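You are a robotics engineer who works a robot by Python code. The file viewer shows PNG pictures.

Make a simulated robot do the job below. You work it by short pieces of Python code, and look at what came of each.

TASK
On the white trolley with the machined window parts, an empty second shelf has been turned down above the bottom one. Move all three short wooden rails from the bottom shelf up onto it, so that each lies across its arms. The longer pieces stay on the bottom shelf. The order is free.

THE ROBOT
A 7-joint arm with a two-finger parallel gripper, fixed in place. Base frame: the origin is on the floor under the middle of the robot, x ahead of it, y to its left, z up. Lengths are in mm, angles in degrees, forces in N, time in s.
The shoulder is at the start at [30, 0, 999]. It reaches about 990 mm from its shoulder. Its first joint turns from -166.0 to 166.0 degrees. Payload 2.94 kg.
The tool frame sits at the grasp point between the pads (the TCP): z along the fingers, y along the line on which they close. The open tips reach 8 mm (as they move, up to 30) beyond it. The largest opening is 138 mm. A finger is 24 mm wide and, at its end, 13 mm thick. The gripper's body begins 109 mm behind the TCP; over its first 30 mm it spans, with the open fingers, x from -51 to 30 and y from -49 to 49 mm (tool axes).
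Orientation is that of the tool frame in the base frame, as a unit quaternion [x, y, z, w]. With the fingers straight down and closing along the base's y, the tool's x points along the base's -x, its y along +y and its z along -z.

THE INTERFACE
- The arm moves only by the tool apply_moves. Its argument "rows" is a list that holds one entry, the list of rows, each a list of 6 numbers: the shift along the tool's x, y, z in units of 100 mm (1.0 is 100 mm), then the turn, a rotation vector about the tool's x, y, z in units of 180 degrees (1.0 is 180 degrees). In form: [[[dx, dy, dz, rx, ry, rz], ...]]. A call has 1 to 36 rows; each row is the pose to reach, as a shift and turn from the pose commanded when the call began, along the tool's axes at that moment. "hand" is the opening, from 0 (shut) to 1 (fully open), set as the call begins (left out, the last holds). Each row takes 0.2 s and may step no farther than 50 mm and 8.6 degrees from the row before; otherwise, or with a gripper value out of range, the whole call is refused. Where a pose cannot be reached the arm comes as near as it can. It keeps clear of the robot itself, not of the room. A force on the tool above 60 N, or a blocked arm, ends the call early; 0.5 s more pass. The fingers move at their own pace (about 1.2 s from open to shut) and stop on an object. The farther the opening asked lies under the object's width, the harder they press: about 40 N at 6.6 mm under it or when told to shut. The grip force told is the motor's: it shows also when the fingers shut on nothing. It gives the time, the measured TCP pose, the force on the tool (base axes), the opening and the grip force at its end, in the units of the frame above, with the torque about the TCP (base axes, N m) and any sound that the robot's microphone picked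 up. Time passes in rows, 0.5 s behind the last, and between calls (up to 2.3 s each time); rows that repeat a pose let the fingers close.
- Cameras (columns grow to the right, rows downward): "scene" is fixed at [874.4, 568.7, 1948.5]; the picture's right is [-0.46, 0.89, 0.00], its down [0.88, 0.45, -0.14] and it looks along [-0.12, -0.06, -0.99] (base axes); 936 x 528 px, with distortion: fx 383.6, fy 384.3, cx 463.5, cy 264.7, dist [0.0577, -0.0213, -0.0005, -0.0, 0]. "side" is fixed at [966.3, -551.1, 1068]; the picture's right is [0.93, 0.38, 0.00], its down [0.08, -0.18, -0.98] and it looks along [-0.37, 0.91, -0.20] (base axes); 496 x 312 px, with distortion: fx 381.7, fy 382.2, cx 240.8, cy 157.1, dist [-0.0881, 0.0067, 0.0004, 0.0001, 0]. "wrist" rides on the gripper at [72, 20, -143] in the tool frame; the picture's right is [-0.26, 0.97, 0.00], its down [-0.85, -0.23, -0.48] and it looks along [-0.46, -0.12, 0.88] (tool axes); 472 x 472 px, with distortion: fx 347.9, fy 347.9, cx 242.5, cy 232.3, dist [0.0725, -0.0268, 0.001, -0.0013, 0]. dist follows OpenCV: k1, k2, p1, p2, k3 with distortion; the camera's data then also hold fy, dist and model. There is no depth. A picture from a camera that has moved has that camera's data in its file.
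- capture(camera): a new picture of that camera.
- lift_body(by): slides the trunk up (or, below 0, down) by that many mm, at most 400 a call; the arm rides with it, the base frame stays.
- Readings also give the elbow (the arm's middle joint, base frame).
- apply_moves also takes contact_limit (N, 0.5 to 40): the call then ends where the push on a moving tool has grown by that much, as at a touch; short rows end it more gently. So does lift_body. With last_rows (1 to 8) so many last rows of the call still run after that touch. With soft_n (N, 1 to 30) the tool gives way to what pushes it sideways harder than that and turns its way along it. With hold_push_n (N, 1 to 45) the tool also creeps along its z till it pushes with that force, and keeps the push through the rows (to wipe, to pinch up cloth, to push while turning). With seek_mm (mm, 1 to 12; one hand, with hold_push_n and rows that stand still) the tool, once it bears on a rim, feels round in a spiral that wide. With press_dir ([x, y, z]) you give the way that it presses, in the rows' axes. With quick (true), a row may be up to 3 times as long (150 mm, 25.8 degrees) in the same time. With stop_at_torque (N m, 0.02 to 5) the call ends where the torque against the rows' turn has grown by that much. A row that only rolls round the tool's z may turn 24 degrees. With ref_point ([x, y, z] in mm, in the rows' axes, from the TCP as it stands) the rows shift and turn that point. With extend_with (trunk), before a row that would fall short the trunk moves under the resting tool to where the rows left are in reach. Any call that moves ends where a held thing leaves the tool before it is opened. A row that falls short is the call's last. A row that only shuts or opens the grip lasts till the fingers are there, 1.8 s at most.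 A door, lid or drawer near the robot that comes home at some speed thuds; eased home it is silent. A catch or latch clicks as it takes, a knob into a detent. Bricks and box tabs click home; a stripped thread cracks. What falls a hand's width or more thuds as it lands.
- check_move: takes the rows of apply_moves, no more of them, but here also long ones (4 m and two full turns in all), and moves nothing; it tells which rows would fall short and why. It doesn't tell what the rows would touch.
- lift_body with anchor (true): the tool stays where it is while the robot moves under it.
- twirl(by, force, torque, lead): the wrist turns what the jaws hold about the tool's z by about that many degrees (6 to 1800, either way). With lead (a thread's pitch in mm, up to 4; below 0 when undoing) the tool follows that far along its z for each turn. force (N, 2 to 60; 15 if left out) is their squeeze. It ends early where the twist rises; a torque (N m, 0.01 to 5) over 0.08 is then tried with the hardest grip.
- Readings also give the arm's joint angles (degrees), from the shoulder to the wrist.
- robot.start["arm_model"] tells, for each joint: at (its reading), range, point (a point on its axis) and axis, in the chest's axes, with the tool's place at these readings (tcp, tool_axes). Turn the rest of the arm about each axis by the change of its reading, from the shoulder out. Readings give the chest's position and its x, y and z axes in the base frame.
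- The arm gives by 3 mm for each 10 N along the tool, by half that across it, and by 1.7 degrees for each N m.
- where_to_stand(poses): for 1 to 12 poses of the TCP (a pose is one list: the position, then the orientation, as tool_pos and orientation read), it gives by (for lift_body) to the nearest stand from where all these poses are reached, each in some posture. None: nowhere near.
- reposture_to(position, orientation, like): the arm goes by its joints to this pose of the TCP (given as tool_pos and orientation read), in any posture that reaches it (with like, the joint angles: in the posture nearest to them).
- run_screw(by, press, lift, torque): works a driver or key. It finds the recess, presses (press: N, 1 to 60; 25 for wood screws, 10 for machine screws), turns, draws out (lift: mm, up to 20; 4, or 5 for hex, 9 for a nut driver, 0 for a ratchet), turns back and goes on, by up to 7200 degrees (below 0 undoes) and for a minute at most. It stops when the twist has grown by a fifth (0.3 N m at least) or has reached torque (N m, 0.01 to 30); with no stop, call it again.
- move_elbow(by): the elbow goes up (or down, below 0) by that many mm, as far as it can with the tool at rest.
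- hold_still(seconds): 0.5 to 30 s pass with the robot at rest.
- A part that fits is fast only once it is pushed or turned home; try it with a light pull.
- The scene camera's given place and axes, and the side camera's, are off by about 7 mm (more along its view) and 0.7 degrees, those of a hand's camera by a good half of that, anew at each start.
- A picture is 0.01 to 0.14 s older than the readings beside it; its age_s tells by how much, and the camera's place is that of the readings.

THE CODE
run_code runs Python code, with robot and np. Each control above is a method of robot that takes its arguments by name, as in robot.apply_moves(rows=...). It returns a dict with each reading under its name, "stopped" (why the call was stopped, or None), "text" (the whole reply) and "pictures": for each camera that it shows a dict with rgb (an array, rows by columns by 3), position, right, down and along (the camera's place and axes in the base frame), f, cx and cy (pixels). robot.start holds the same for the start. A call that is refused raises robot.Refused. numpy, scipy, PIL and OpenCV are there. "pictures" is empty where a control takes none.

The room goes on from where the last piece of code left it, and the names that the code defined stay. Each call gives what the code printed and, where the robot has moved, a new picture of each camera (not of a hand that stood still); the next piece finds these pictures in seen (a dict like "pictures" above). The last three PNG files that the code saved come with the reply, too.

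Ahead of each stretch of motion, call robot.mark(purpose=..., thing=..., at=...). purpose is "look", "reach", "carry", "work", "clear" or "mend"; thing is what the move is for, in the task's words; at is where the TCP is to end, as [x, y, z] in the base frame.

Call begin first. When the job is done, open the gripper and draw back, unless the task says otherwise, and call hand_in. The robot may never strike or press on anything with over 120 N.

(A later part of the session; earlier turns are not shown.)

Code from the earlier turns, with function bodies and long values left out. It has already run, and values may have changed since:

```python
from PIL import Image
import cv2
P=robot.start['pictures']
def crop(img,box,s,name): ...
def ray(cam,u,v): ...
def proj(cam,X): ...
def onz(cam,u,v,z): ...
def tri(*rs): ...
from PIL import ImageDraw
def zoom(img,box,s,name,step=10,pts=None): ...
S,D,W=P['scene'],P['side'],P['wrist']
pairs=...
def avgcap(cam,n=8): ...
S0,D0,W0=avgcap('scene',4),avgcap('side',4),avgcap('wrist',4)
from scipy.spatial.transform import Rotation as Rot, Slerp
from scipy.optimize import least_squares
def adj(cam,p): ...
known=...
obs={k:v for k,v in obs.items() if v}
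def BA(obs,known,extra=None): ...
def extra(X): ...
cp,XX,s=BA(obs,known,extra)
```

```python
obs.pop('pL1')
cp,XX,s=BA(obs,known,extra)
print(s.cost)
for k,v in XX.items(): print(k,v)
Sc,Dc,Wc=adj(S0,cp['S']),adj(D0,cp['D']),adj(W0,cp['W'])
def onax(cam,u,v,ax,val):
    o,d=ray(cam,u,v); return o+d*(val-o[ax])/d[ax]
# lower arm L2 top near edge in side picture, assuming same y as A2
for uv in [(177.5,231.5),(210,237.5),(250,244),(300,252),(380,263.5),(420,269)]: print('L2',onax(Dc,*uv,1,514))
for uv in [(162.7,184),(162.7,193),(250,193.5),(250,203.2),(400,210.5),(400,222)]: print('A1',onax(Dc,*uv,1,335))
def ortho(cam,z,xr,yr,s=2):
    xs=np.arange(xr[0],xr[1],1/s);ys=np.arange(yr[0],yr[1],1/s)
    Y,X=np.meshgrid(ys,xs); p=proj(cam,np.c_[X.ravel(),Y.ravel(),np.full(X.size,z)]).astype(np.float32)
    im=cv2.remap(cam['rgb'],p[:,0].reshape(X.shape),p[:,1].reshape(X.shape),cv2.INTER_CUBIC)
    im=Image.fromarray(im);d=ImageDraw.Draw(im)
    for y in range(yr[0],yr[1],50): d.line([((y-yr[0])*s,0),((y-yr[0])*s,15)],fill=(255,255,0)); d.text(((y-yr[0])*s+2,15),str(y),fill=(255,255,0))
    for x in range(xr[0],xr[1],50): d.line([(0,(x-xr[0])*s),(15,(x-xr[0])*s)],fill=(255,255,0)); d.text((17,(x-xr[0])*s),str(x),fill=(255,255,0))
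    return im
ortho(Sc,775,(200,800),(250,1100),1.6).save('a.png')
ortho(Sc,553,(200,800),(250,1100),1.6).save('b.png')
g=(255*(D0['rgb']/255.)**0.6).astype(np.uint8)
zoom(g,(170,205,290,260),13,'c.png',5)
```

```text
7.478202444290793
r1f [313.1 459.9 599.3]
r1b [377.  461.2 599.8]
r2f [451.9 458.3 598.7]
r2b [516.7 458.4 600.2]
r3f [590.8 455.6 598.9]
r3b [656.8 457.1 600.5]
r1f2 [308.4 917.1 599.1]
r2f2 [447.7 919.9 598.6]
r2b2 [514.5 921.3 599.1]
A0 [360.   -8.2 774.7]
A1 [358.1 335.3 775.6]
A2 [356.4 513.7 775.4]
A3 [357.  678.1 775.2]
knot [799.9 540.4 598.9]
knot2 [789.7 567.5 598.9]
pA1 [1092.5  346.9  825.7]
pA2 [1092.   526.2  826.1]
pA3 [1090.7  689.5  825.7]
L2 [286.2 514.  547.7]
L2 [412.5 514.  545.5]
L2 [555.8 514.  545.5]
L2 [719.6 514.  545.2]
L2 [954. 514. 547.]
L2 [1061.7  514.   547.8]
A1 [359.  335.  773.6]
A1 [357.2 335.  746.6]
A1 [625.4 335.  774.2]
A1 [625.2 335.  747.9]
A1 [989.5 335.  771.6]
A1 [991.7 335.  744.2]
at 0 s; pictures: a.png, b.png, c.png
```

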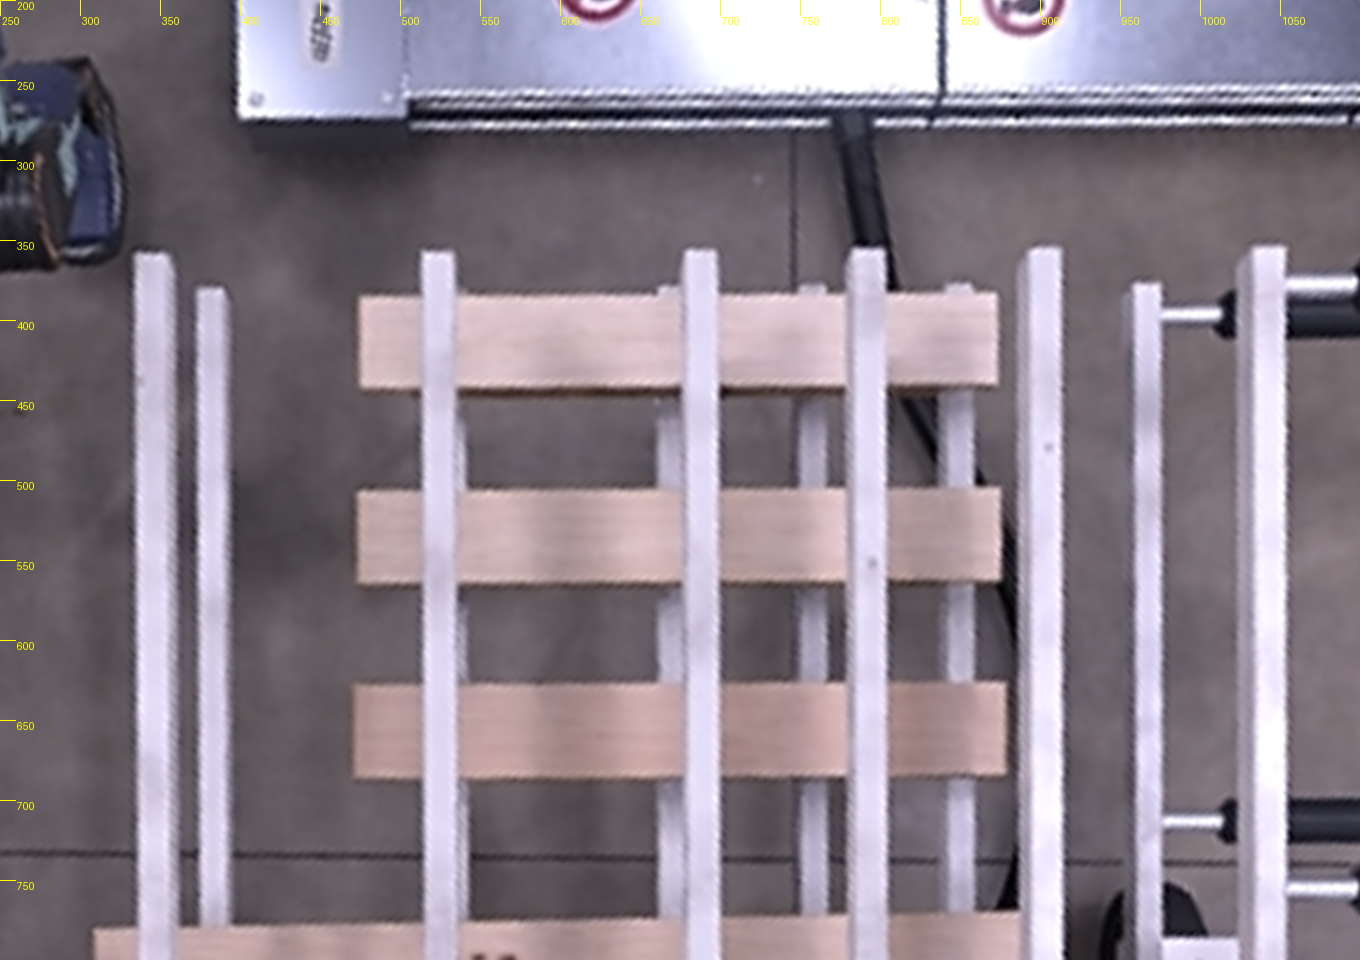

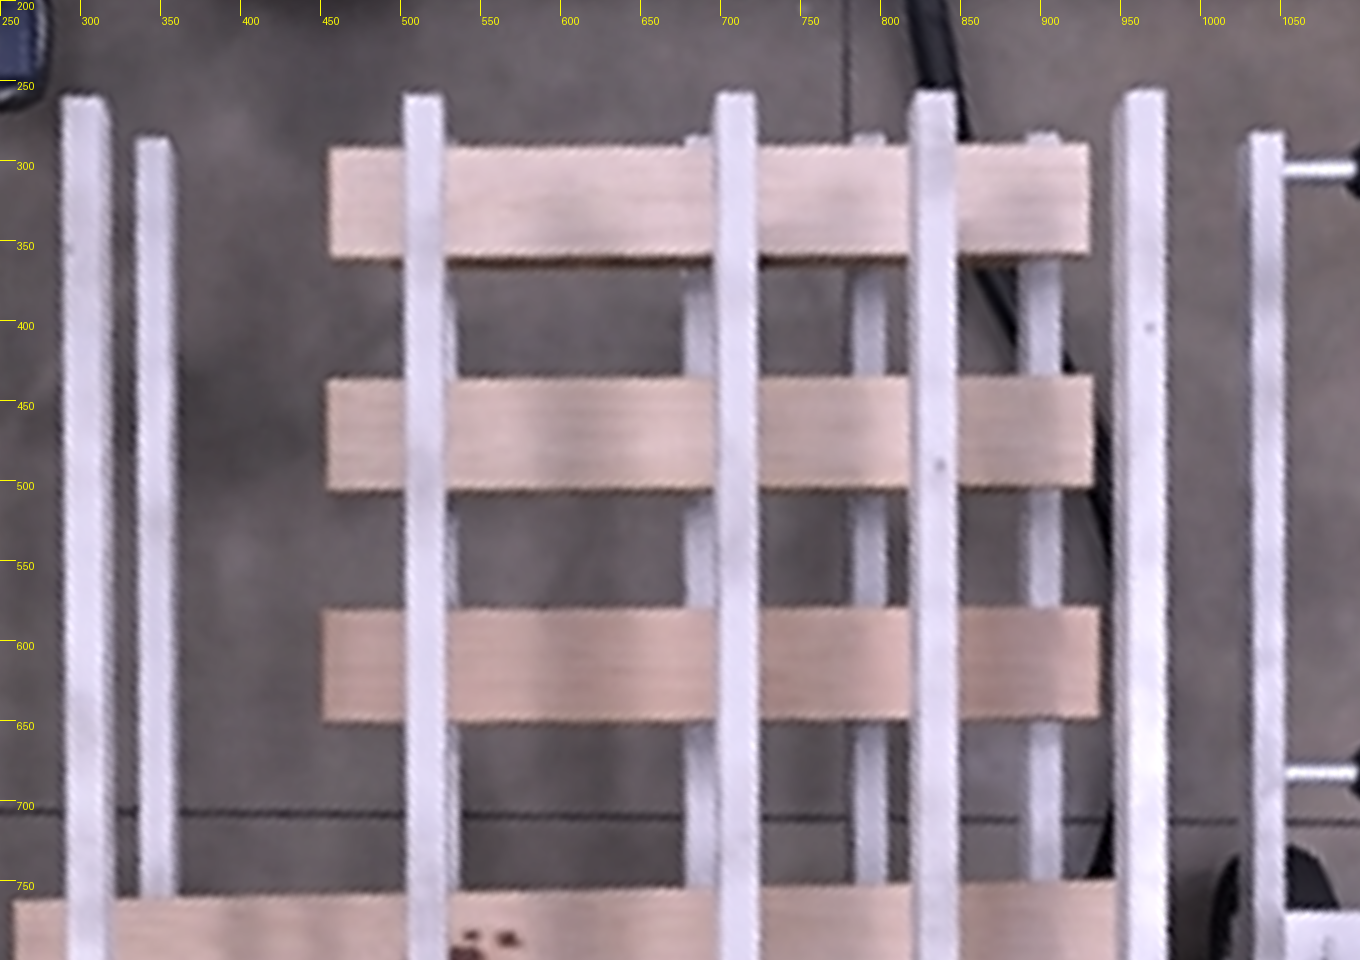

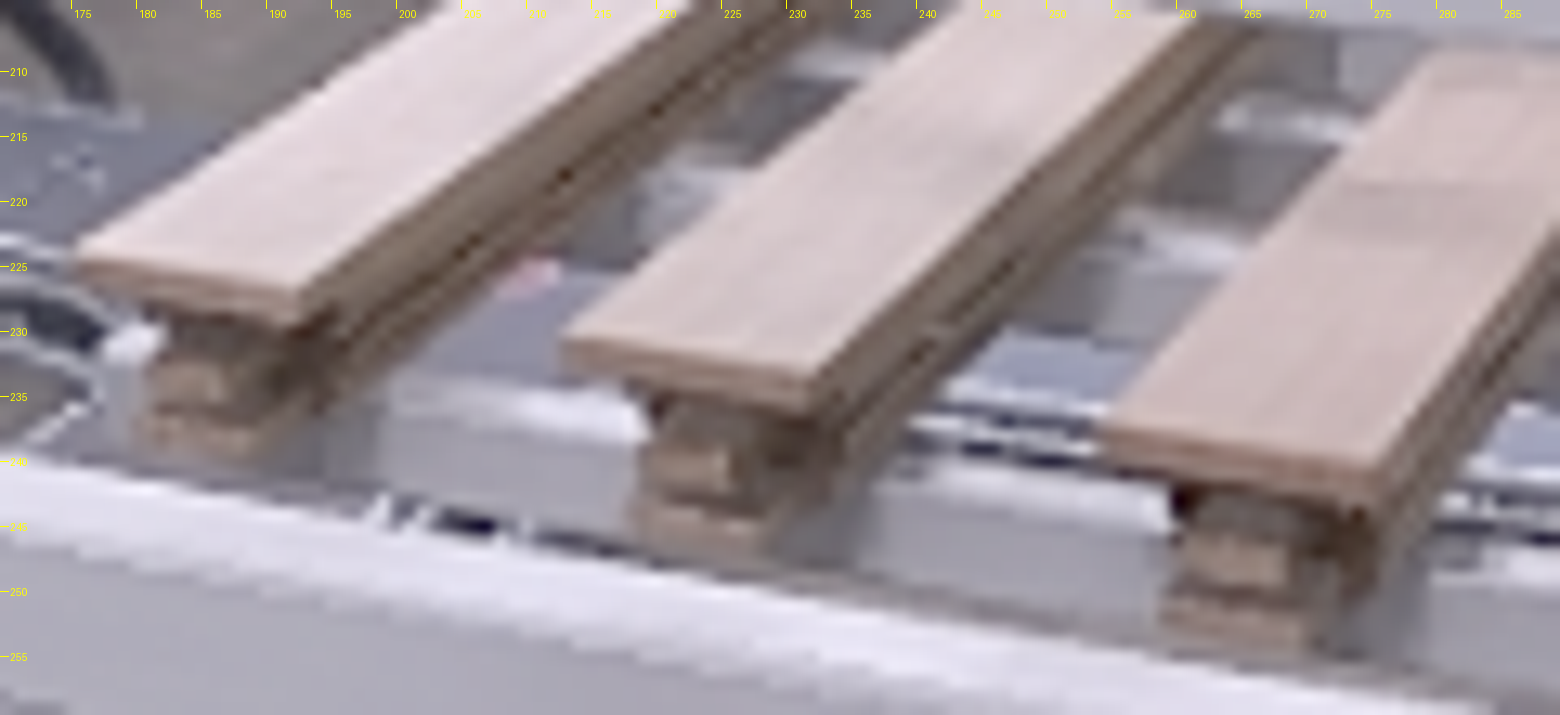

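```python
for uv in [(179.7,238.3),(189.3,239.7),(218,245.7),(228.3,247),(258.5,253.3),(270.3,254.7)]: print('foot',onz(Dc,*uv,546))
for uv in [(197,234),(210,224.7),(220,217),(237,240),(247,230.5),(255,222.5)]: print('lowedge',onz(Dc,*uv,546))
AM=robot.start['arm_model']
q0=np.array(AM['at']);JP=np.array(AM['point']);JA=np.array(AM['axis']);JA/=np.linalg.norm(JA,axis=1)[:,None];RG=np.array(AM['range'])
def fk(q,chest=(0,0,1000)):
    R=np.eye(3);t=np.zeros(3);pts=[]
    for i in range(7):
        pts.append(R@JP[i]+t)
        Ri=Rot.from_rotvec(JA[i]*np.radians(q[i]-q0[i])).as_matrix()
        t=t+R@(JP[i]-Ri@JP[i]);R=R@Ri
    return R@np.array(AM['tcp'])+t+chest,R@np.array(AM['tool_axes']).T,np.array(pts)+chest
def ik(p,Rm,qs,chest,w=0.02):
    def f(q):
        a,b,_=fk(q,chest); return np.r_[a-p,300*Rot.from_matrix(Rm.T@b).as_rotvec(),w*(q-qs)]
    s=least_squares(f,np.clip(qs,RG[:,0]+.1,RG[:,1]-.1),bounds=(RG[:,0],RG[:,1])); return s.x,np.linalg.norm(s.fun[:6])
for e in (2,10,20,30,40):
    q=q0.copy();q[3]=e;pts=fk(q)[2];print(e,np.linalg.norm(pts[5]-pts[1]))
def Rh(yaw,pitch=0,flip=False):
    B=np.array([[0,1,0],[0,0,1],[1,0,0.]]).T
    if flip: B=B@np.diag([-1,-1,1.])
    return Rot.from_euler('ZY',[yaw,pitch],degrees=True).as_matrix()@B
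def quat(Rm): return Rot.from_matrix(Rm).as_quat().tolist()
for flip in (False,True):
  for yaw in (5,10,15):
    poses=[[x,652,z]+quat(Rh(yaw,0,flip)) for x,z in [(240,573),(333,573),(612,573),(290,830),(590,802)]]
    print(flip,yaw,robot.where_to_stand(poses=poses)['text'])
```

```text
foot [321.4 470.1 546. ]
foot [357. 472. 546.]
foot [465.7 464.8 546. ]
foot [500.2 467.8 546. ]
foot [604.1 459.9 546. ]
foot [640.5 463.5 546. ]
lowedge [358.1 523.2 546. ]
lowedge [361.5 615.4 546. ]
lowedge [362.  699.7 546. ]
lowedge [505.2 526.9 546. ]
lowedge [506.9 613.1 546. ]
lowedge [507.1 693.6 546. ]
2 711.118259622465
10 713.2941103608596
20 711.1283975544907
30 703.5516446198855
40 690.6215505582186
False 5 by: None
False 10 by: None
False 15 by: None
True 5 by: None
True 10 by: None
True 15 by: None
at 0 s; pictures: scene, wrist, side
```

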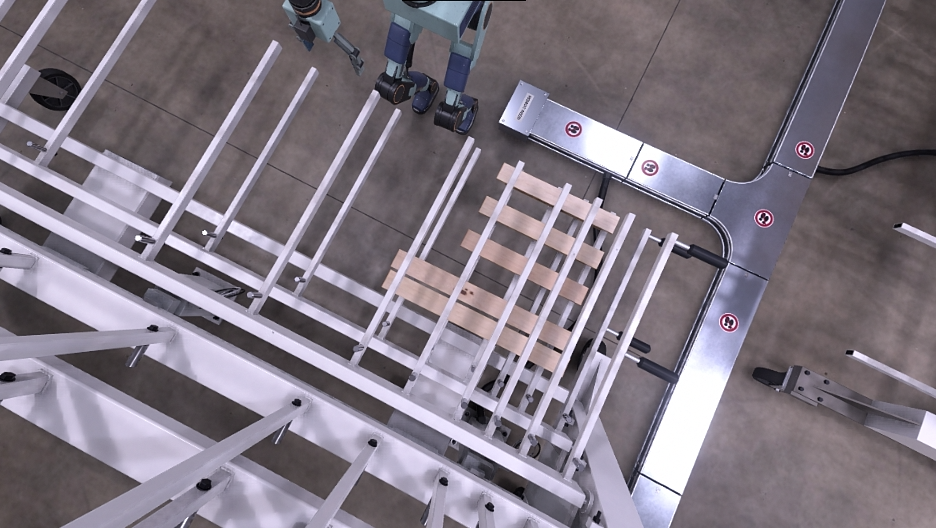

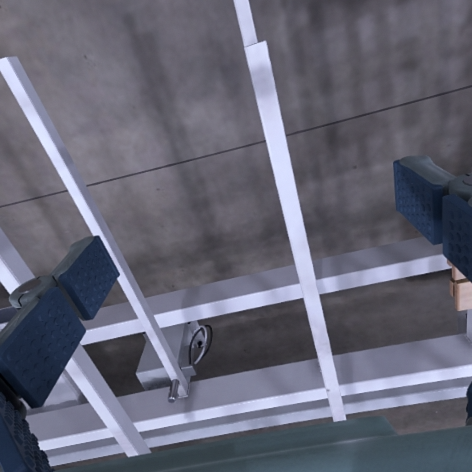

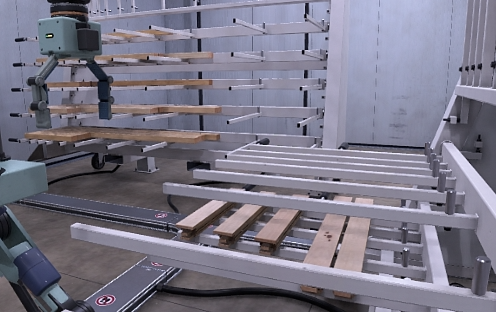

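```python
def wd(p,Rm,sz=781): 
    w=np.array(p)-272*Rm[:,2]; return w,round(float(np.linalg.norm(w-[30,0,sz])),1)
def wts(*pl): return robot.where_to_stand(poses=[list(map(float,p))+quat(Rm) for p,Rm in pl])['text']
for x,z in [(240,573),(333,573),(470,573),(612,573),(290,830),(590,802)]:
    p=[x,652,z];Rm=Rh(10)
    print(p,wd(p,Rm),wts((p,Rm)),wts((p,Rh(10,0,True))))
for yaw in (10,15,20,25,30):
  for pitch in (0,5):
    for y in (652,635):
        p=[610,y,573];Rm=Rh(yaw,pitch)
        print(yaw,pitch,p,wd(p,Rm),wts((p,Rm)))
```

```text
[240, 652, 573] (array([-27.9, 604.8, 573. ]), 642.2) by: -200.0 by: -200.0
[333, 652, 573] (array([ 65.1, 604.8, 573. ]), 640.5) by: -200.0 by: -200.0
[470, 652, 573] (array([202.1, 604.8, 573. ]), 662.3) by: -200.0 by: -200.0
[612, 652, 573] (array([344.1, 604.8, 573. ]), 712.5) by: None by: None
[290, 652, 830] (array([ 22.1, 604.8, 830. ]), 606.8) by: -100.0 by: -100.0
[590, 652, 802] (array([322.1, 604.8, 802. ]), 672.0) by: -200.0 by: -200.0
10 0 [610, 652, 573] (array([342.1, 604.8, 573. ]), 711.6) by: None
10 0 [610, 635, 573] (array([342.1, 587.8, 573. ]), 697.3) by: None
10 5 [610, 652, 573] (array([343.2, 604.9, 596.7]), 705.7) by: None
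10 5 [610, 635, 573] (array([343.2, 587.9, 596.7]), 691.2) by: None
15 0 [610, 652, 573] (array([347.3, 581.6, 573. ]), 694.4) by: None
15 0 [610, 635, 573] (array([347.3, 564.6, 573. ]), 680.2) by: None
15 5 [610, 652, 573] (array([348.3, 581.9, 596.7]), 688.4) by: None
15 5 [610, 635, 573] (array([348.3, 564.9, 596.7]), 674.0) by: None
20 0 [610, 652, 573] (array([354.4, 559. , 573. ]), 678.9) by: None
20 0 [610, 635, 573] (array([354.4, 542. , 573. ]), 665.0) by: -200.0
20 5 [610, 652, 573] (array([355.4, 559.3, 596.7]), 672.8) by: None
20 5 [610, 635, 573] (array([355.4, 542.3, 596.7]), 658.7) by: -200.0
25 0 [610, 652, 573] (array([363.5, 537. , 573. ]), 665.5) by: -200.0
25 0 [610, 635, 573] (array([363.5, 520. , 573. ]), 651.9) by: -200.0
25 5 [610, 652, 573] (array([364.4, 537.5, 596.7]), 659.3) by: -200.0
25 5 [610, 635, 573] (array([364.4, 520.5, 596.7]), 645.5) by: -200.0
30 0 [610, 652, 573] (array([374.4, 516. , 573. ]), 654.3) by: -200.0
30 0 [610, 635, 573] (array([374.4, 499. , 573. ]), 641.0) by: -200.0
30 5 [610, 652, 573] (array([375.3, 516.5, 596.7]), 648.1) by: -200.0
30 5 [610, 635, 573] (array([375.3, 499.5, 596.7]), 634.6) by: -200.0
at 0 s; pictures: scene, wrist, side
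```

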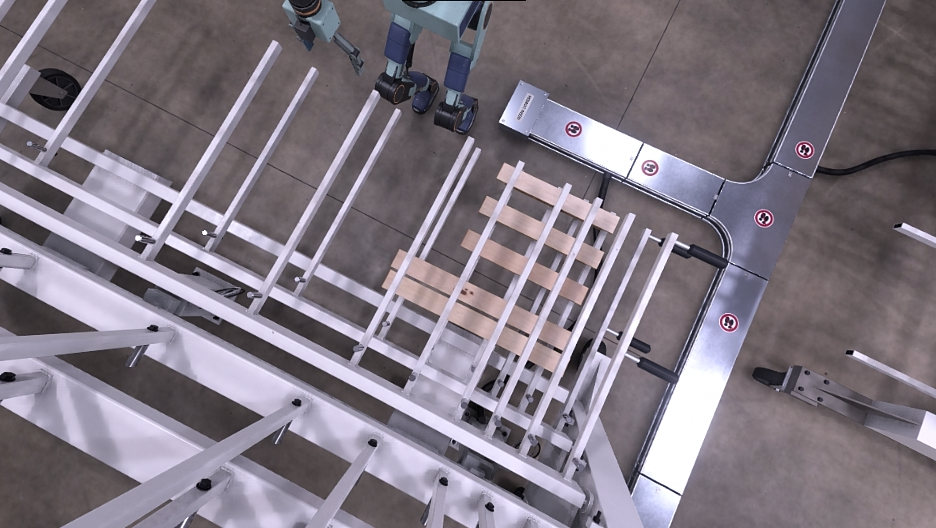

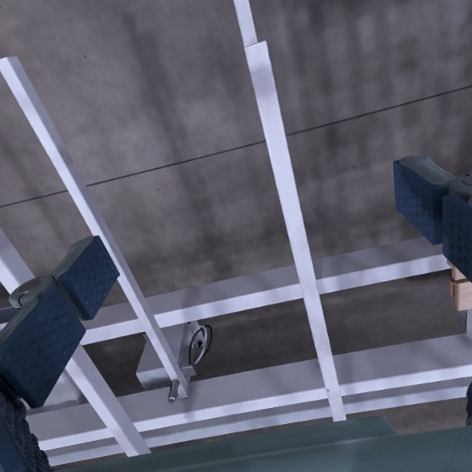

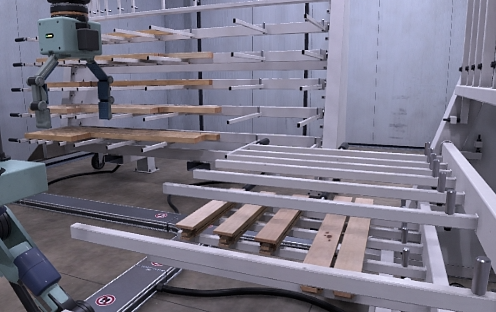

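```python
cur_p=np.array(robot.start['tool_pos'],float);cur_R=Rot.from_quat(robot.start['orientation']).as_matrix()
def row(p,Rm,p0=None,R0=None):
    p0=cur_p if p0 is None else p0;R0=cur_R if R0 is None else R0
    return np.r_[R0.T@(np.array(p)-p0)/100,Rot.from_matrix(R0.T@Rm).as_rotvec()/np.pi].tolist()
def chk(pl):
    r=robot.check_move(rows=[[row(p,Rm) for p,Rm in pl]]);return r
up=np.array([0,0,219.])
for flip in (False,True):
  for yaw,pitch in [(10,0),(15,0),(15,4),(18,4)]:
    Rm=Rh(yaw,pitch,flip)
    r=chk([(np.array([x,655,573])+up,Rm) for x in (240,333,470,550,580,610,630)])
    print(flip,yaw,pitch,wd([610,655,573],Rm),r['text'])
```

```text
False 10 0 (array([342.1, 607.8, 573. ]), 714.2) would fall short: row 1, 2, 3, 4, 5, 6, 7 (row 1: joint 3, 4 at its end (1 is at the shoulder); short by 431.0 mm and 67.0 degrees; the last pose is in reach with the trunk moved by -50.0 mm; with extend_with the robot looks for a place from which the rows are in reach)
False 15 0 (array([347.3, 584.6, 573. ]), 696.9) would fall short: row 1, 2, 3, 4, 5, 6, 7 (row 1: joint 4 at its end (1 is at the shoulder); short by 431.0 mm and 66.0 degrees; another posture of the arm reaches the last pose; with extend_with the robot looks for a place from which the rows are in reach)
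False 15 4 (array([347.9, 584.8, 592. ]), 691.9) would fall short: row 1, 2, 3, 4, 5, 6, 7 (row 1: joint 3, 4 at its end (1 is at the shoulder); short by 405.0 mm and 60.0 degrees; another posture of the arm reaches the last pose; with extend_with the robot looks for a place from which the rows are in reach)
False 18 4 (array([351.9, 571.2, 592. ]), 682.3) would fall short: row 1, 2, 3, 4, 5, 6, 7 (row 1: the arm would meet the robot's body; short by 419.0 mm and 61.0 degrees; another posture of the arm reaches the last pose; with extend_with the robot looks for a place from which the rows are in reach)
True 10 0 (array([342.1, 607.8, 573. ]), 714.2) would fall short: row 1, 7 (row 1: the arm would meet the robot's body; short by 515.0 mm and 88.0 degrees; the last pose is in reach with the trunk moved by -50.0 mm; with extend_with the robot looks for a place from which the rows are in reach)
True 15 0 (array([347.3, 584.6, 573. ]), 696.9) would fall short: row 1 (row 1: the arm would meet the robot's body; short by 501.0 mm and 88.0 degrees; another posture of the arm reaches the last pose; with extend_with the robot looks for a place from which the rows are in reach)
True 15 4 (array([347.9, 584.8, 592. ]), 691.9) would fall short: row 1 (row 1: the arm would meet the robot's body; short by 502.0 mm and 87.0 degrees; another posture of the arm reaches the last pose; with extend_with the robot looks for a place from which the rows are in reach)
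True 18 4 (array([351.9, 571.2, 592. ]), 682.3) would fall short: row 1 (row 1: the arm would meet the robot's body; short by 492.0 mm and 86.0 degrees; another posture of the arm reaches the last pose; with extend_with the robot looks for a place from which the rows are in reach)
at 0 s; pictures: scene, wrist, side
```

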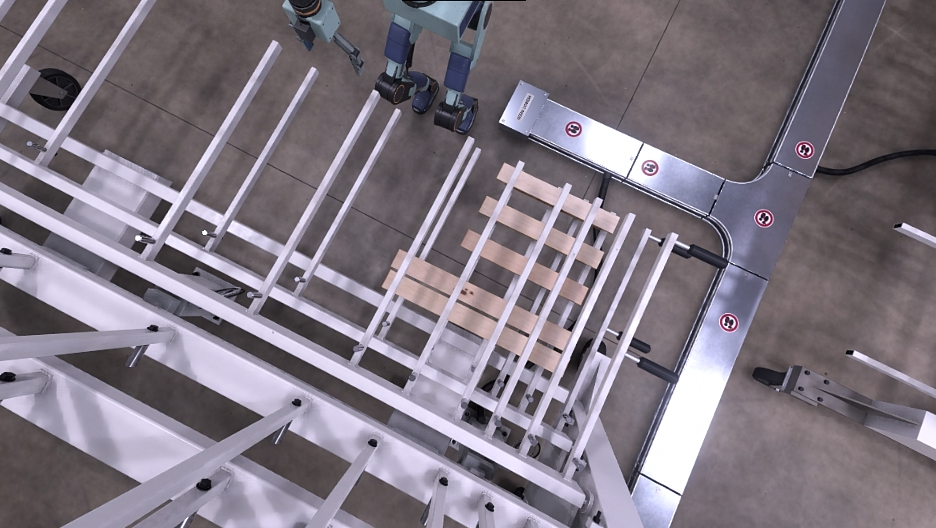

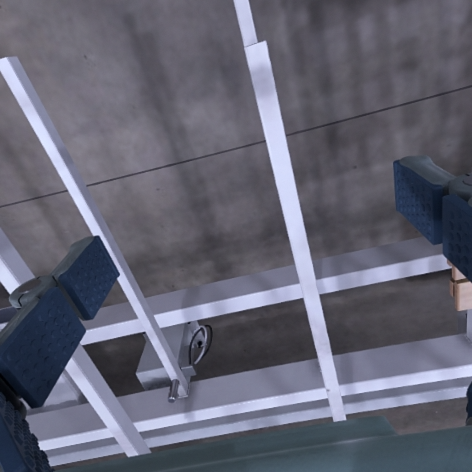

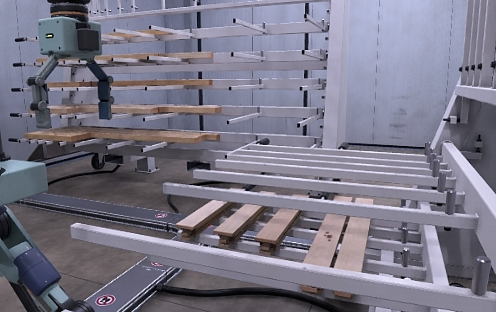

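```python
for flip in (False,True):
    Rm=Rh(12,0,flip)
    for qs in ([-90,75,0,55,80,80,0],[-90,75,0,55,-80,80,0]):
        q,e=ik(np.array([240,655,573.]),Rm,np.array(qs,float),(0,0,781))
        print(flip,q,round(e,1),fk(q,(0,0,781))[2][3])
        for p,R_ in [((333,655,573),Rm),((470,655,573),Rm),((610,655,573),Rh(15,3,flip)),((290,655,830),Rm),((590,650,802),Rm)]:
            q,e=ik(np.array(p,float),R_,q,(0,0,781));print('    ',p,q,round(e,1),fk(q,(0,0,781))[2][3])
```

```text
False [-114.8   83.5  -36.5   64.8  118.7  -65.6   47.8] 0.0 [-102.8  336.1  794.2]
     (333, 655, 573) [-107.7   84.7  -40.    65.3  114.8  -57.7   50.7] 0.0 [-59.  350.5 788.2]
     (470, 655, 573) [-94.   88.7 -44.3  56.8 110.5 -48.9  51.1] 0.0 [ 28.5 361.3 764.4]
     (610, 655, 573) [-75.5  93.2 -45.7  38.4 108.2 -38.4  44.7] 0.0 [143.5 340.5 736.8]
     (290, 655, 830) [-115.8   55.9  -44.2   76.3  112.7  -58.8   31.3] 0.0 [-84.5 291.2 962.3]
     (590, 650, 802) [-82.6  68.7 -46.   54.5 108.6 -36.9  31.7] 0.0 [ 98.6 338.1 889.5]
False [ -98.6   77.3   -5.8   64.9  -90.2   82.7 -127.7] 0.0 [-20.1 355.2 826.9]
     (333, 655, 573) [ -91.6   77.3   -9.2   65.3  -94.6   75.4 -125.9] 0.0 [ 25.2 358.7 826.9]
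     (470, 655, 573) [ -80.5   81.2  -13.6   56.9  -99.8   64.7 -127.1] 0.0 [ 97.7 354.6 803. ]
     (610, 655, 573) [ -66.6   88.   -15.4   38.4 -102.6   48.9 -134.5] 0.0 [181.5 327.8 760.6]
     (290, 655, 830) [ -95.2   48.    -7.6   76.4  -92.1   77.  -145.1] 0.0 [  8.  289.3 996.9]
     (590, 650, 802) [ -69.5   61.9  -13.    54.5  -99.8   50.9 -146.7] 0.0 [154.  309.5 921.1]
True [-129.4  112.6  -89.9   64.9   13.    51.4   12.1] 0.0 [-154.5  278.5  642.4]
     (333, 655, 573) [-120.8  113.6  -91.3   65.4   12.8   42.7   12.6] 0.0 [-109.6  301.2  637.6]
     (470, 655, 573) [-103.3  114.   -95.8   56.9   11.1   34.8   14.8] 0.0 [-12.9 329.1 637.4]
     (610, 655, 573) [ -80.9  110.7 -100.3   38.4    8.6   28.2   15.5] 0.0 [116.8 329.4 659.5]
     (290, 655, 830) [-128.1   88.1  -95.2   76.4    6.1   40.    -8.6] 0.0 [-165.3  304.   795.8]
     (590, 650, 802) [-90.5  89.6 -93.1  54.5   7.8  24.1  -6.9] 0.0 [ 61.2 360.3 785.6]
True [-98.5  77.3  -5.6  64.9 -90.4  82.8  52.3] 0.0 [-19.5 355.3 827. ]
     (333, 655, 573) [-91.5  77.3  -9.   65.4 -94.8  75.6  54.1] 0.0 [ 25.9 358.7 827. ]
     (470, 655, 573) [ -80.4   81.2  -13.4   56.9 -100.    64.9   52.9] 0.0 [ 98.3 354.5 803.2]
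     (610, 655, 573) [ -66.6   88.   -15.2   38.4 -102.8   49.    45.5] 0.0 [181.8 327.6 760.7]
     (290, 655, 830) [-95.1  47.9  -7.4  76.4 -92.2  77.1  34.9] 0.0 [  8.7 289.3 997. ]
     (590, 650, 802) [ -69.4   61.9  -12.8   54.5 -100.    51.    33.3] 0.0 [154.4 309.3 921.2]
at 0 s; pictures: none, as the robot has not moved
```

```python
RG1=Rh(12)
pg=np.array([235,652,573+219.])
qg,e=ik(pg,RG1,np.array([-97,77,-3,65,-90,84,-128.]),(0,0,1000));print(qg,e)
def resample(ps,Rs,dmax=42,amax=7.5,ease=True):
    ps=np.array(ps,float);RR=Rot.from_matrix(np.array(Rs))
    c=np.maximum(np.linalg.norm(np.diff(ps,axis=0),axis=1)/dmax,np.degrees((RR[:-1].inv()*RR[1:]).magnitude())/amax)+1e-9
    s=np.r_[0,np.cumsum(c)]
    n=int(np.ceil(s[-1]+(1.9 if ease else 0)));n=max(n,1)
    w=np.ones(n)
    if ease and n>=4: w[[0,-1]]=.35;w[[1,-2]]=.72
    t=np.cumsum(w)/w.sum()*s[-1];t[-1]=s[-1]
    sl=Slerp(s,RR)
    return [(np.array([np.interp(a,s,ps[:,k]) for k in range(3)]),sl(a).as_matrix()) for a in t]
ps=[];Rs=[]
for t in np.linspace(0,1,60):
    a,b,_=fk(q0+(qg-q0)*t);ps.append(a);Rs.append(b)
ps=np.array(ps);ps+=np.outer(1-np.linspace(0,1,60),cur_p-ps[0]);ps[-1]=pg;Rs[0]=cur_R;Rs[-1]=RG1
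path=resample(ps,Rs)
for p,R_ in path: print(p,np.round(R_[:,2],2).tolist(),np.round(R_[:,1],2).tolist())
print(len(path),chk(path)['text'])
print('knees',tri(ray(Sc,455,118),ray(Dc,78,308)))
```

```text
[ -98.    76.9   -3.8   65.7  -91.6   84.1 -127.2] 0.0003233687109159587
[429.7 -26.2 998.2] [-0.01, -0.01, -1.0] [-0.04, 1.0, -0.01]
[433.8 -20.9 993.1] [-0.02, -0.05, -1.0] [-0.13, 0.99, -0.04]
[439.5 -13.2 986.3] [-0.04, -0.09, -0.99] [-0.24, 0.97, -0.08]
[445.4  -5.  979.8] [-0.05, -0.14, -0.99] [-0.36, 0.93, -0.11]
[451.5   3.7 973.5] [-0.06, -0.19, -0.98] [-0.47, 0.87, -0.14]
[457.6  13.1 967.4] [-0.06, -0.23, -0.97] [-0.57, 0.81, -0.16]
[463.8  23.1 961.6] [-0.06, -0.28, -0.96] [-0.66, 0.73, -0.17]
[470.1  33.9 955.9] [-0.05, -0.33, -0.94] [-0.75, 0.64, -0.18]
[476.3  45.5 950.5] [-0.04, -0.38, -0.93] [-0.82, 0.54, -0.18]
[482.4  57.9 945.2] [-0.02, -0.42, -0.91] [-0.88, 0.43, -0.18]
[488.3  71.1 940.1] [0.0, -0.46, -0.89] [-0.93, 0.32, -0.17]
[494.   85.4 935.1] [0.03, -0.5, -0.86] [-0.97, 0.2, -0.15]
[499.4 100.5 930.2] [0.06, -0.54, -0.84] [-0.99, 0.08, -0.13]
[504.2 116.7 925.5] [0.1, -0.57, -0.81] [-0.99, -0.04, -0.1]
[508.6 133.8 920.9] [0.14, -0.6, -0.79] [-0.99, -0.15, -0.06]
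[512.3 152.  916.3] [0.19, -0.63, -0.76] [-0.96, -0.26, -0.02]
[515.3 171.2 911.7] [0.24, -0.64, -0.73] [-0.93, -0.37, 0.02]
[517.4 191.4 907.2] [0.29, -0.66, -0.7] [-0.88, -0.46, 0.07]
[518.4 212.6 902.7] [0.34, -0.67, -0.66] [-0.83, -0.55, 0.13]
[518.4 234.7 898.1] [0.39, -0.67, -0.63] [-0.76, -0.62, 0.19]
[517.1 257.7 893.5] [0.45, -0.67, -0.59] [-0.68, -0.69, 0.25]
[514.4 281.6 888.9] [0.51, -0.66, -0.56] [-0.6, -0.73, 0.31]
[510.3 306.2 884.1] [0.56, -0.64, -0.52] [-0.52, -0.77, 0.38]
[504.4 331.5 879.2] [0.62, -0.62, -0.48] [-0.43, -0.79, 0.44]
[496.9 357.4 874.2] [0.68, -0.59, -0.45] [-0.35, -0.79, 0.51]
[487.5 383.7 868.9] [0.73, -0.55, -0.41] [-0.26, -0.78, 0.57]
[476.  410.3 863.5] [0.78, -0.51, -0.37] [-0.18, -0.75, 0.64]
[462.5 437.1 857.9] [0.83, -0.46, -0.33] [-0.11, -0.71, 0.7]
[446.8 463.8 852. ] [0.87, -0.4, -0.29] [-0.05, -0.66, 0.75]
[428.8 490.3 845.8] [0.9, -0.34, -0.26] [0.0, -0.59, 0.81]
[408.5 516.3 839.3] [0.94, -0.27, -0.22] [0.05, -0.52, 0.85]
[386.  541.8 832.5] [0.96, -0.2, -0.18] [0.08, -0.44, 0.9]
[361.  566.3 825.3] [0.98, -0.13, -0.14] [0.09, -0.35, 0.93]
[333.5 589.7 817.7] [0.99, -0.05, -0.11] [0.09, -0.26, 0.96]
[303.8 611.8 809.8] [1.0, 0.03, -0.07] [0.08, -0.17, 0.98]
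[271.8 632.2 801.4] [0.99, 0.12, -0.04] [0.05, -0.09, 1.0]
[247.2 645.7 795.1] [0.98, 0.18, -0.01] [0.02, -0.03, 1.0]
[235. 652. 792.] [0.98, 0.21, -0.0] [0.0, 0.0, 1.0]
Traceback (most recent call last):
  File "code11", line 21, in <module>
    print(len(path),chk(path)['text'])
                    ~~~^^^^^^
  File "code9", line 7, in chk
    r=robot.check_move(rows=[[row(p,Rm) for p,Rm in pl]]);return r
Refused: the rows must be a list of 1 to 36 entries
at 0 s; pictures: none, as the robot has not moved
```

```python
w0=cur_p-272*cur_R[:,2];w1=pg-272*RG1[:,2];sh=np.array([30,0,0])
def cyl(w): d=w-sh; return np.hypot(d[0],d[1]),np.arctan2(d[1],d[0])
(r0,a0),(r1,a1)=cyl(w0),cyl(w1)
sl=Slerp([0,1],Rot.from_matrix([cur_R,RG1]))
def sm(t): t=np.clip(t,0,1); return t*t*(3-2*t)
ps=[];Rs=[]
for t in np.linspace(0,1,200):
    u=np.clip(t/0.85,0,1); u=u if u<.7 else .7+(u-.7)-(u-.7)**2/.6; u/=.85
    R_=sl(min(u,1)).as_matrix();r=r0+(r1-r0)*u;a=a0+(a1-a0)*u
    p=sh+[r*np.cos(a),r*np.sin(a),0]+272*R_[:,2]
    p[2]=cur_p[2]-45*u-(cur_p[2]-45-pg[2])*sm((t-.62)/.38)
    ps.append(p);Rs.append(R_)
path=resample(ps,Rs)
q=q0.copy()
for p,R_ in path:
    q,e=ik(p,R_,q,(0,0,1000));print(p,q,round(e,1))
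print(len(path),chk(path)['text'])
print('knees',tri(ray(Sc,455,118),ray(Dc,78,308)),onz(Sc,394,90,480),onz(Sc,455,118,480))
```

```text
[ 434.4  -15.8 1000.1] [ -1.8   4.1  -5.  105.4   1.4  69.8  -2.8] 0.0
[447.5  10.9 999. ] [ -3.2   5.   -3.8 104.7   3.4  68.1   0.6] 0.0
[464.9  48.4 997.4] [ -5.2   6.2  -2.2 103.7   5.8  65.3   5.3] 0.0
[481.   86.5 995.8] [ -7.4   7.4  -0.6 102.9   7.9  62.   10.2] 0.0
[495.9 125.  994.2] [ -9.7   8.7   0.9 102.1   9.5  58.2  15.1] 0.0
[509.3 164.1 992.5] [-12.2  10.1   2.2 101.4  10.6  53.9  20.2] 0.0
[521.2 203.7 990.8] [-14.9  11.6   3.4 100.7  11.2  49.3  25.6] 0.0
[531.4 243.7 989.1] [-18.1  13.2   4.2 100.1  11.1  44.2  31.4] 0.0
[539.6 284.2 987.3] [-21.8  14.8   4.5  99.5  10.2  38.7  37.8] 0.0
[545.5 325.1 985.5] [-26.5  16.6   3.8  98.9   8.4  33.   45.1] 0.0
[548.8 366.3 983.6] [-32.6  18.6   1.6  98.3   5.6  27.2  53.6] 0.0
[549.  407.6 981.6] [-41.   20.7  -3.3  97.6   1.9  21.3  63.5] 0.0
[545.4 448.8 979.5] [-52.4  23.5 -12.   96.9  -1.4  15.7  74.5] 0.0
[537.3 489.2 977.3] [-66.6  27.6 -24.6  96.   -2.1  10.4  84.9] 0.0
[523.9 528.3 974.9] [-81.   33.8 -38.4  94.9   1.1   6.1  93.8] 0.0
[504.5 564.6 972.5] [-93.5  42.2 -50.9  93.6   6.8   3.5 102.2] 0.0
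[478.5 596.7 969.9] [-103.7   52.5  -61.9   91.9   13.5    3.5  111.2] 0.0
[446.6 622.7 967.3] [-111.9   64.   -71.8   90.    19.8    6.5  121.2] 0.0
[410.  641.6 964.8] [-118.1   75.5  -80.5   87.7   24.2   12.3  132.1] 0.0
[370.4 653.5 962.5] [-122.8   85.5  -87.8   85.3   26.2   19.9  143. ] 0.0
[330.1 658.8 956. ] [-126.3   93.7  -93.3   82.7   26.6   28.1  152.9] 0.0
[292.6 659.  939. ] [-129.   100.6  -96.9   80.    26.4   35.9  161.7] 0.0
[261.4 656.2 912.2] [-130.9  106.3  -98.9   77.    26.    42.8  169.3] 0.0
[240.4 653.  877. ] [-131.1  114.2 -104.1   73.6   32.5   49.9  172. ] 0.0
[235.  652.  836.3] [-130.9  118.  -105.7   71.8   37.1   52.4  172. ] 11.3
[235.  652.  806.5] [-131.3  118.  -103.2   71.5   37.1   51.5  172. ] 24.9
[235. 652. 792.] [-131.5  118.  -101.9   71.3   37.2   51.   172. ] 31.5
27 would fall short: row 20, 21, 22, 23, 24, 25, 26, 27 (row 20: joint 5, 7 at its end (1 is at the shoulder); short by 8.0 mm and 2.0 degrees; another posture of the arm reaches the last pose; with extend_with the robot looks for a place from which the rows are in reach)
knees (array([150.5, 173.3, 414.4]), [6.2047263332997336, 6.204726333299783]) [195.4 -78.3 480. ] [187.3 193.7 480. ]
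at 0 s; pictures: scene, wrist, side
```

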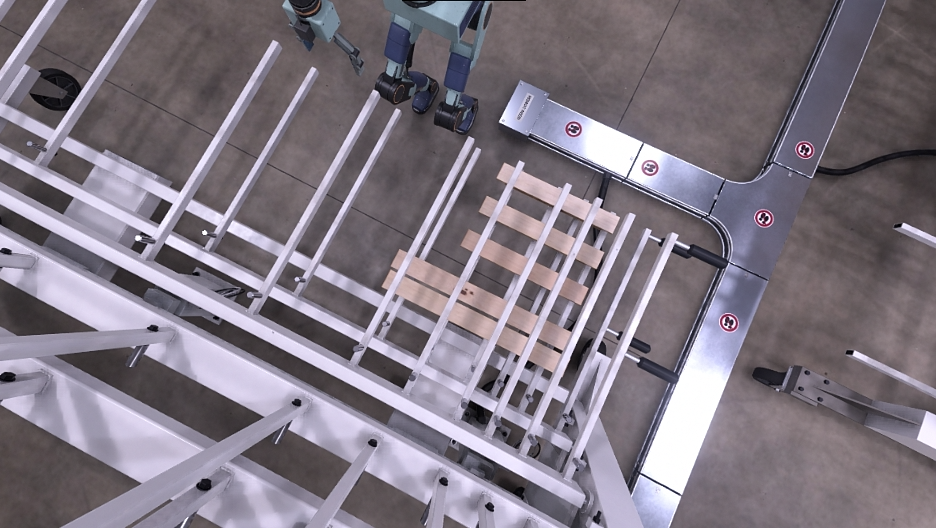

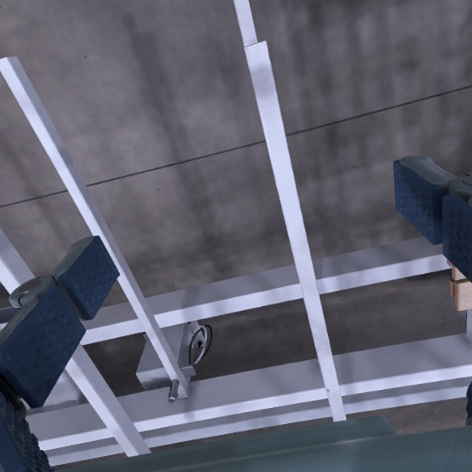

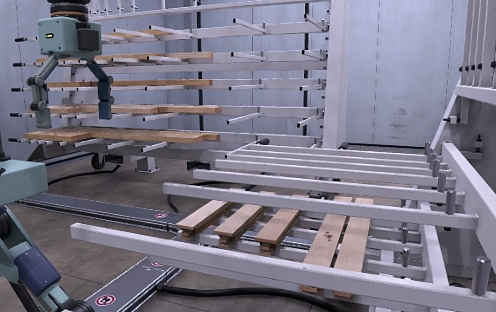

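```python
ph=np.array([235,652,900.])
qh,e=ik(ph,RG1,np.array([-96,60,0,75,-90,84,-138.]),(0,0,1000));print(qh,e)
ps=[];Rs=[]
a00=fk(q0)[0]
for t in np.linspace(0,1,200):
    u=np.clip(t/0.93,0,1); u=u if u<.8 else .8+(u-.8)-(u-.8)**2/.4; u/=.9
    a,b,_=fk(q0+(qh-q0)*u);a=a+(1-u)*(cur_p-a00)
    a[2]=cur_p[2]-70*u-(cur_p[2]-70-pg[2])*sm((t-.72)/.28)
    ps.append(a);Rs.append(Rot.from_matrix(b).as_matrix())
Rs[0]=cur_R;Rs[-1]=RG1;ps[-1]=pg
path=resample(ps,Rs,45,8.3)
print(len(path))
q=q0.copy()
for p,R_ in path:
    q,e=ik(p,R_,q,(0,0,1000));print(p,q,round(e,1))
print(chk(path[1::2]+[path[-1]])['text'])
```

```text
[ -97.    62.9   -1.9   74.4  -93.2   84.8 -132.5] 0.00081805070061927
36
[ 429.3  -25.9 1000. ] [ -1.7   4.3  -5.  105.2  -0.6  70.9  -5.8] 0.0
[432.6 -20.2 998.5] [ -2.8   5.4  -3.9 104.2  -2.7  71.7  -8.4] 0.0
[437.3 -11.8 996.4] [ -4.4   7.   -2.4 102.8  -5.7  72.8 -12. ] 0.0
[442.4  -3.  994.4] [ -6.    8.5  -0.9 101.6  -8.7  73.8 -15.6] 0.0
[447.7   6.5 992.3] [ -7.7  10.1   0.6 100.3 -11.7  74.7 -19.2] 0.0
[453.3  16.5 990.3] [ -9.4  11.7   2.   99.2 -14.8  75.6 -22.8] 0.0
[459.   27.4 988.2] [-11.2  13.3   3.5  98.1 -18.   76.5 -26.4] 0.0
[464.9  39.  986.2] [-13.   15.    4.9  97.  -21.2  77.4 -30. ] 0.0
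[470.8  51.7 984.1] [-14.9  16.6   6.3  96.  -24.4  78.2 -33.5] 0.0
[476.7  65.3 982. ] [-16.9  18.3   7.7  95.1 -27.7  79.  -37.1] 0.0
[482.4  80.1 980. ] [-19.   20.    9.   94.1 -31.   79.9 -40.7] 0.0
[487.9  96.  977.9] [-21.1  21.8  10.2  93.3 -34.4  80.7 -44.3] 0.0
[493.  113.1 975.8] [-23.3  23.5  11.4  92.4 -37.8  81.6 -47.9] 0.0
[497.5 131.5 973.7] [-25.6  25.3  12.5  91.6 -41.2  82.5 -51.5] 0.0
[501.3 151.3 971.6] [-28.   27.1  13.6  90.8 -44.6  83.4 -55.2] 0.0
[504.3 172.3 969.5] [-30.4  29.   14.5  90.  -48.1  84.3 -58.9] 0.0
[506.3 194.7 967.4] [-33.   30.8  15.4  89.2 -51.5  85.2 -62.7] 0.0
[507.  218.4 965.3] [-35.6  32.7  16.2  88.4 -55.   86.1 -66.6] 0.0
[506.4 243.3 963.2] [-38.3  34.6  16.9  87.6 -58.4  87.  -70.6] 0.0
[504.1 269.4 961. ] [-41.1  36.5  17.4  86.8 -61.9  87.8 -74.6] 0.0
[500.1 296.7 958.8] [-44.   38.4  17.9  86.  -65.3  88.7 -78.8] 0.0
[494.  324.9 956.7] [-47.   40.3  18.3  85.2 -68.7  89.5 -83. ] 0.0
[485.8 354.1 954.5] [-50.1  42.2  18.6  84.3 -72.1  90.3 -87.3] 0.0
[475.2 383.9 952.3] [-53.2  44.1  18.7  83.5 -75.5  91.  -91.7] 0.0
[462.1 414.3 950. ] [-56.5  46.   18.8  82.6 -78.8  91.7 -96.2] 0.0
[446.2 445.  947.8] [ -59.8   47.9   18.7   81.8  -82.1   92.3 -100.8] 0.0
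[427.5 475.7 945.5] [ -63.2   49.7   18.6   80.9  -85.4   92.8 -105.5] 0.0
[405.7 506.2 943.3] [ -66.7   51.5   18.3   80.1  -88.6   93.2 -110.2] 0.0
[380.8 536.2 941. ] [ -70.3   53.3   18.    79.2  -91.8   93.5 -115. ] 0.0
[352.7 565.4 936.1] [ -73.9   55.3   17.5   78.3  -94.9   93.8 -119.6] 0.0
[321.6 593.2 923.7] [ -77.7   58.    16.8   77.3  -98.1   93.9 -123.6] 0.0
[290.5 617.  903.1] [ -81.3   61.6   16.    75.8 -101.    94.  -126.7] 0.0
[262.2 636.  874.7] [ -84.5   65.9   15.    73.7 -103.6   94.  -128.8] 0.0
[240.5 648.9 838.5] [ -87.1   71.2   14.1   70.5 -105.5   94.  -129.8] 0.0
[235.  652.  807.5] [ -88.1   75.5   13.6   67.4 -106.3   93.8 -129.2] 0.0
[235. 652. 792.] [ -88.3   77.7   13.4   65.7 -106.5   93.7 -128.8] 0.0
would fall short: row 12, 13, 14, 15, 16, 17, 18, 19 (row 12: the arm would meet the robot's body; short by 13.0 mm and 70.0 degrees; another posture of the arm reaches the last pose; with extend_with the robot looks for a place from which the rows are in reach)
at 0 s; pictures: scene, wrist, side
```

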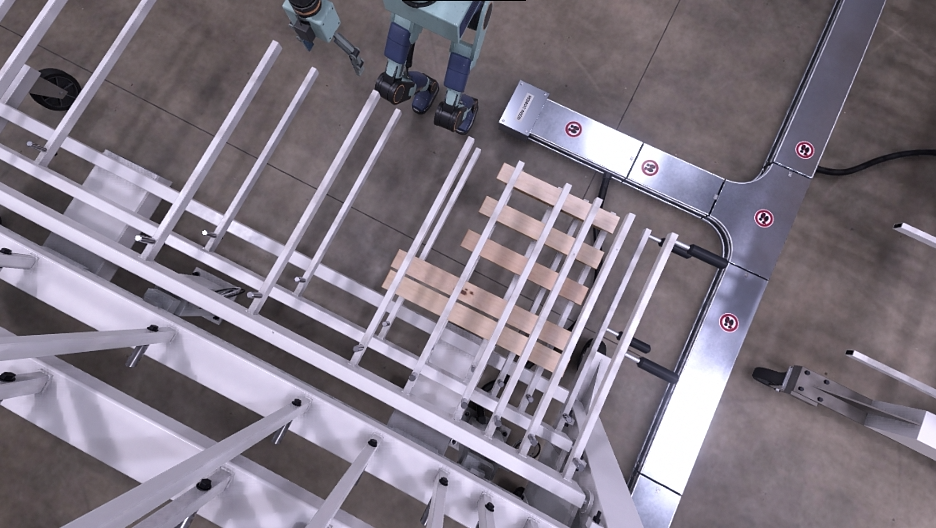

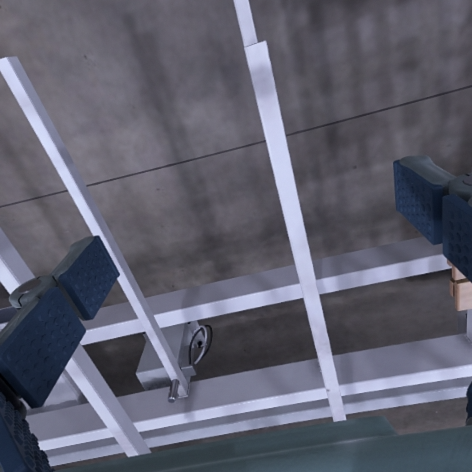

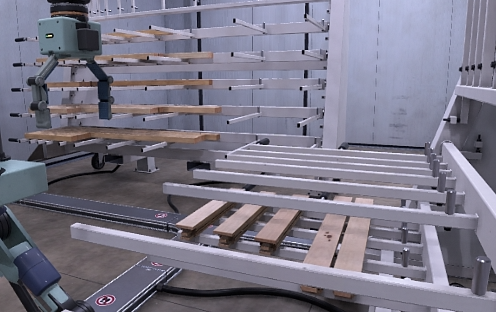

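```python
def mkrows(pl):
    out=[];prev=np.zeros(3)
    for p,Rm in pl:
        r=np.array(row(p,Rm));v=r[3:];n=np.linalg.norm(v)
        if n>1e-6:
            alt=v-2*v/n
            if np.linalg.norm(alt-prev)<np.linalg.norm(v-prev): r[3:]=alt
        prev=r[3:].copy();out.append(r.tolist())
    return out
def chk(pl): return robot.check_move(rows=[mkrows(pl)])
rr=np.array(mkrows(path))
print(np.linalg.norm(np.diff(np.vstack([np.zeros(6),rr]),axis=0)[:,3:],axis=1)*180)
print(np.linalg.norm(np.diff(np.vstack([np.zeros(6),rr]),axis=0)[:,:3],axis=1)*100)
print(np.round(rr[-1],2).tolist())
print(chk(path)['text'])
ext=[(np.array(p)+up,R_) for p,R_ in [((331,652,573),RG1),((470,652,573),RG1),((611,652,573),Rh(15,3)),((285,652,590),RG1),((285,652,830),RG1),((590,652,802),RG1)]]
print(chk(path[1::2]+ext)['text'])
```

```text
[ 2.9  5.9  8.2  8.2  8.2  8.2  8.2  8.2  8.2  8.2  8.2  8.2  8.2  8.2
  8.2  8.2  8.2  8.3  8.3  8.3  8.4  8.5  8.7  8.9  9.2  9.6 10.1 10.8
 11.7 12.7 13.8 13.8 12.6  9.8  2.5  0. ]
[ 3.2  6.8  9.8 10.4 11.  11.7 12.4 13.2 14.1 15.  16.  17.  18.  19.1
 20.2 21.4 22.6 23.8 25.  26.3 27.6 29.  30.3 31.8 33.2 34.6 36.1 37.6
 39.  40.8 43.5 44.3 44.3 44.2 31.6 15.5]
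[1.93, 6.81, 2.09, 0.9, 0.73, -0.73]
every row is in reach
every row is in reach
at 0 s; pictures: scene, wrist, side
```

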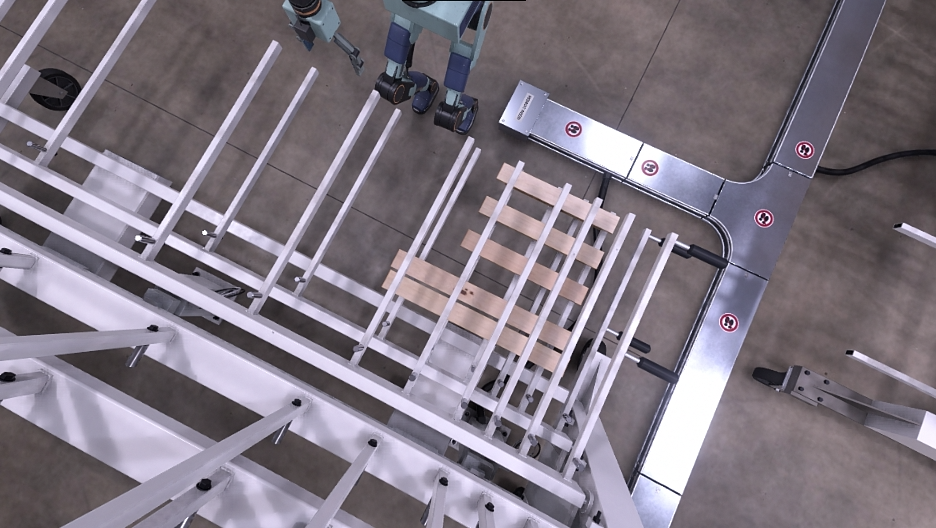

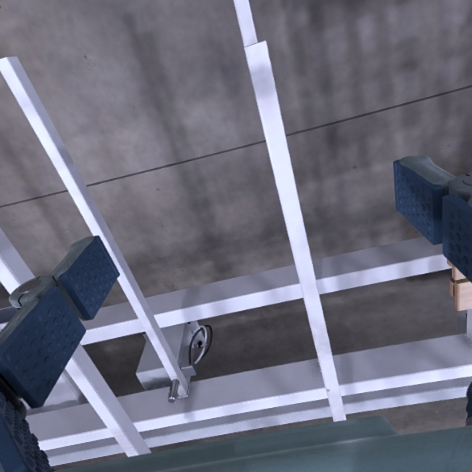

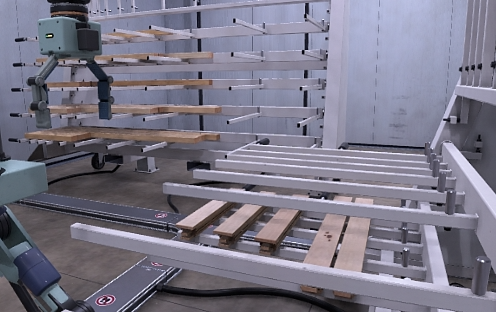

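```python
last=None
def show(r):
    print({k:r[k] for k in r if k not in('pictures','text','chest axes')})
def go(pl,**kw):
    global cur_p,cur_R,last
    r=robot.apply_moves(rows=[mkrows(pl)],**kw);last=r
    if r['stopped']:
        cur_p=np.array(r['tool_pos'],float);cur_R=Rot.from_quat(r['orientation']).as_matrix()
        print(r['text'])
    else:
        cur_p,cur_R=np.array(pl[-1][0],float),pl[-1][1]
        show(r)
    return r
robot.mark(purpose='reach',thing='first short wooden rail',at=[235,652,792])
try:
    r=go(path,hand=0.68)
except robot.Refused as e:
    print(e)
    r=go(path[:18],hand=0.68)
    if not r['stopped']: r=go(path[18:])
```

```text
{'stopped': None, 'clock': 7.7, 'tool_pos': [235.8, 652.1, 792.6], 'orientation': [0.444, 0.548, 0.552, 0.445], 'ft_force': [-0.8, -0.3, 0.2], 'torque': [-0.01, 0.01, -0.01], 'gripper_width': 93.9, 'gripper_force': 0.0, 'joint angles': [-87.9, 77.7, 13.9, 65.7, -107.2, 94.0, -128.8], 'elbow': [35.4, 359.3, 1044.4], "joints allow a turn about the tool's z of": [320.0, -40.0], 'trunk travel left (down, up)': [-219.0, 235.0], 'chest position': [-0.9, 0.2, 1000.4]}
at 8 s; pictures: scene, wrist, side
```

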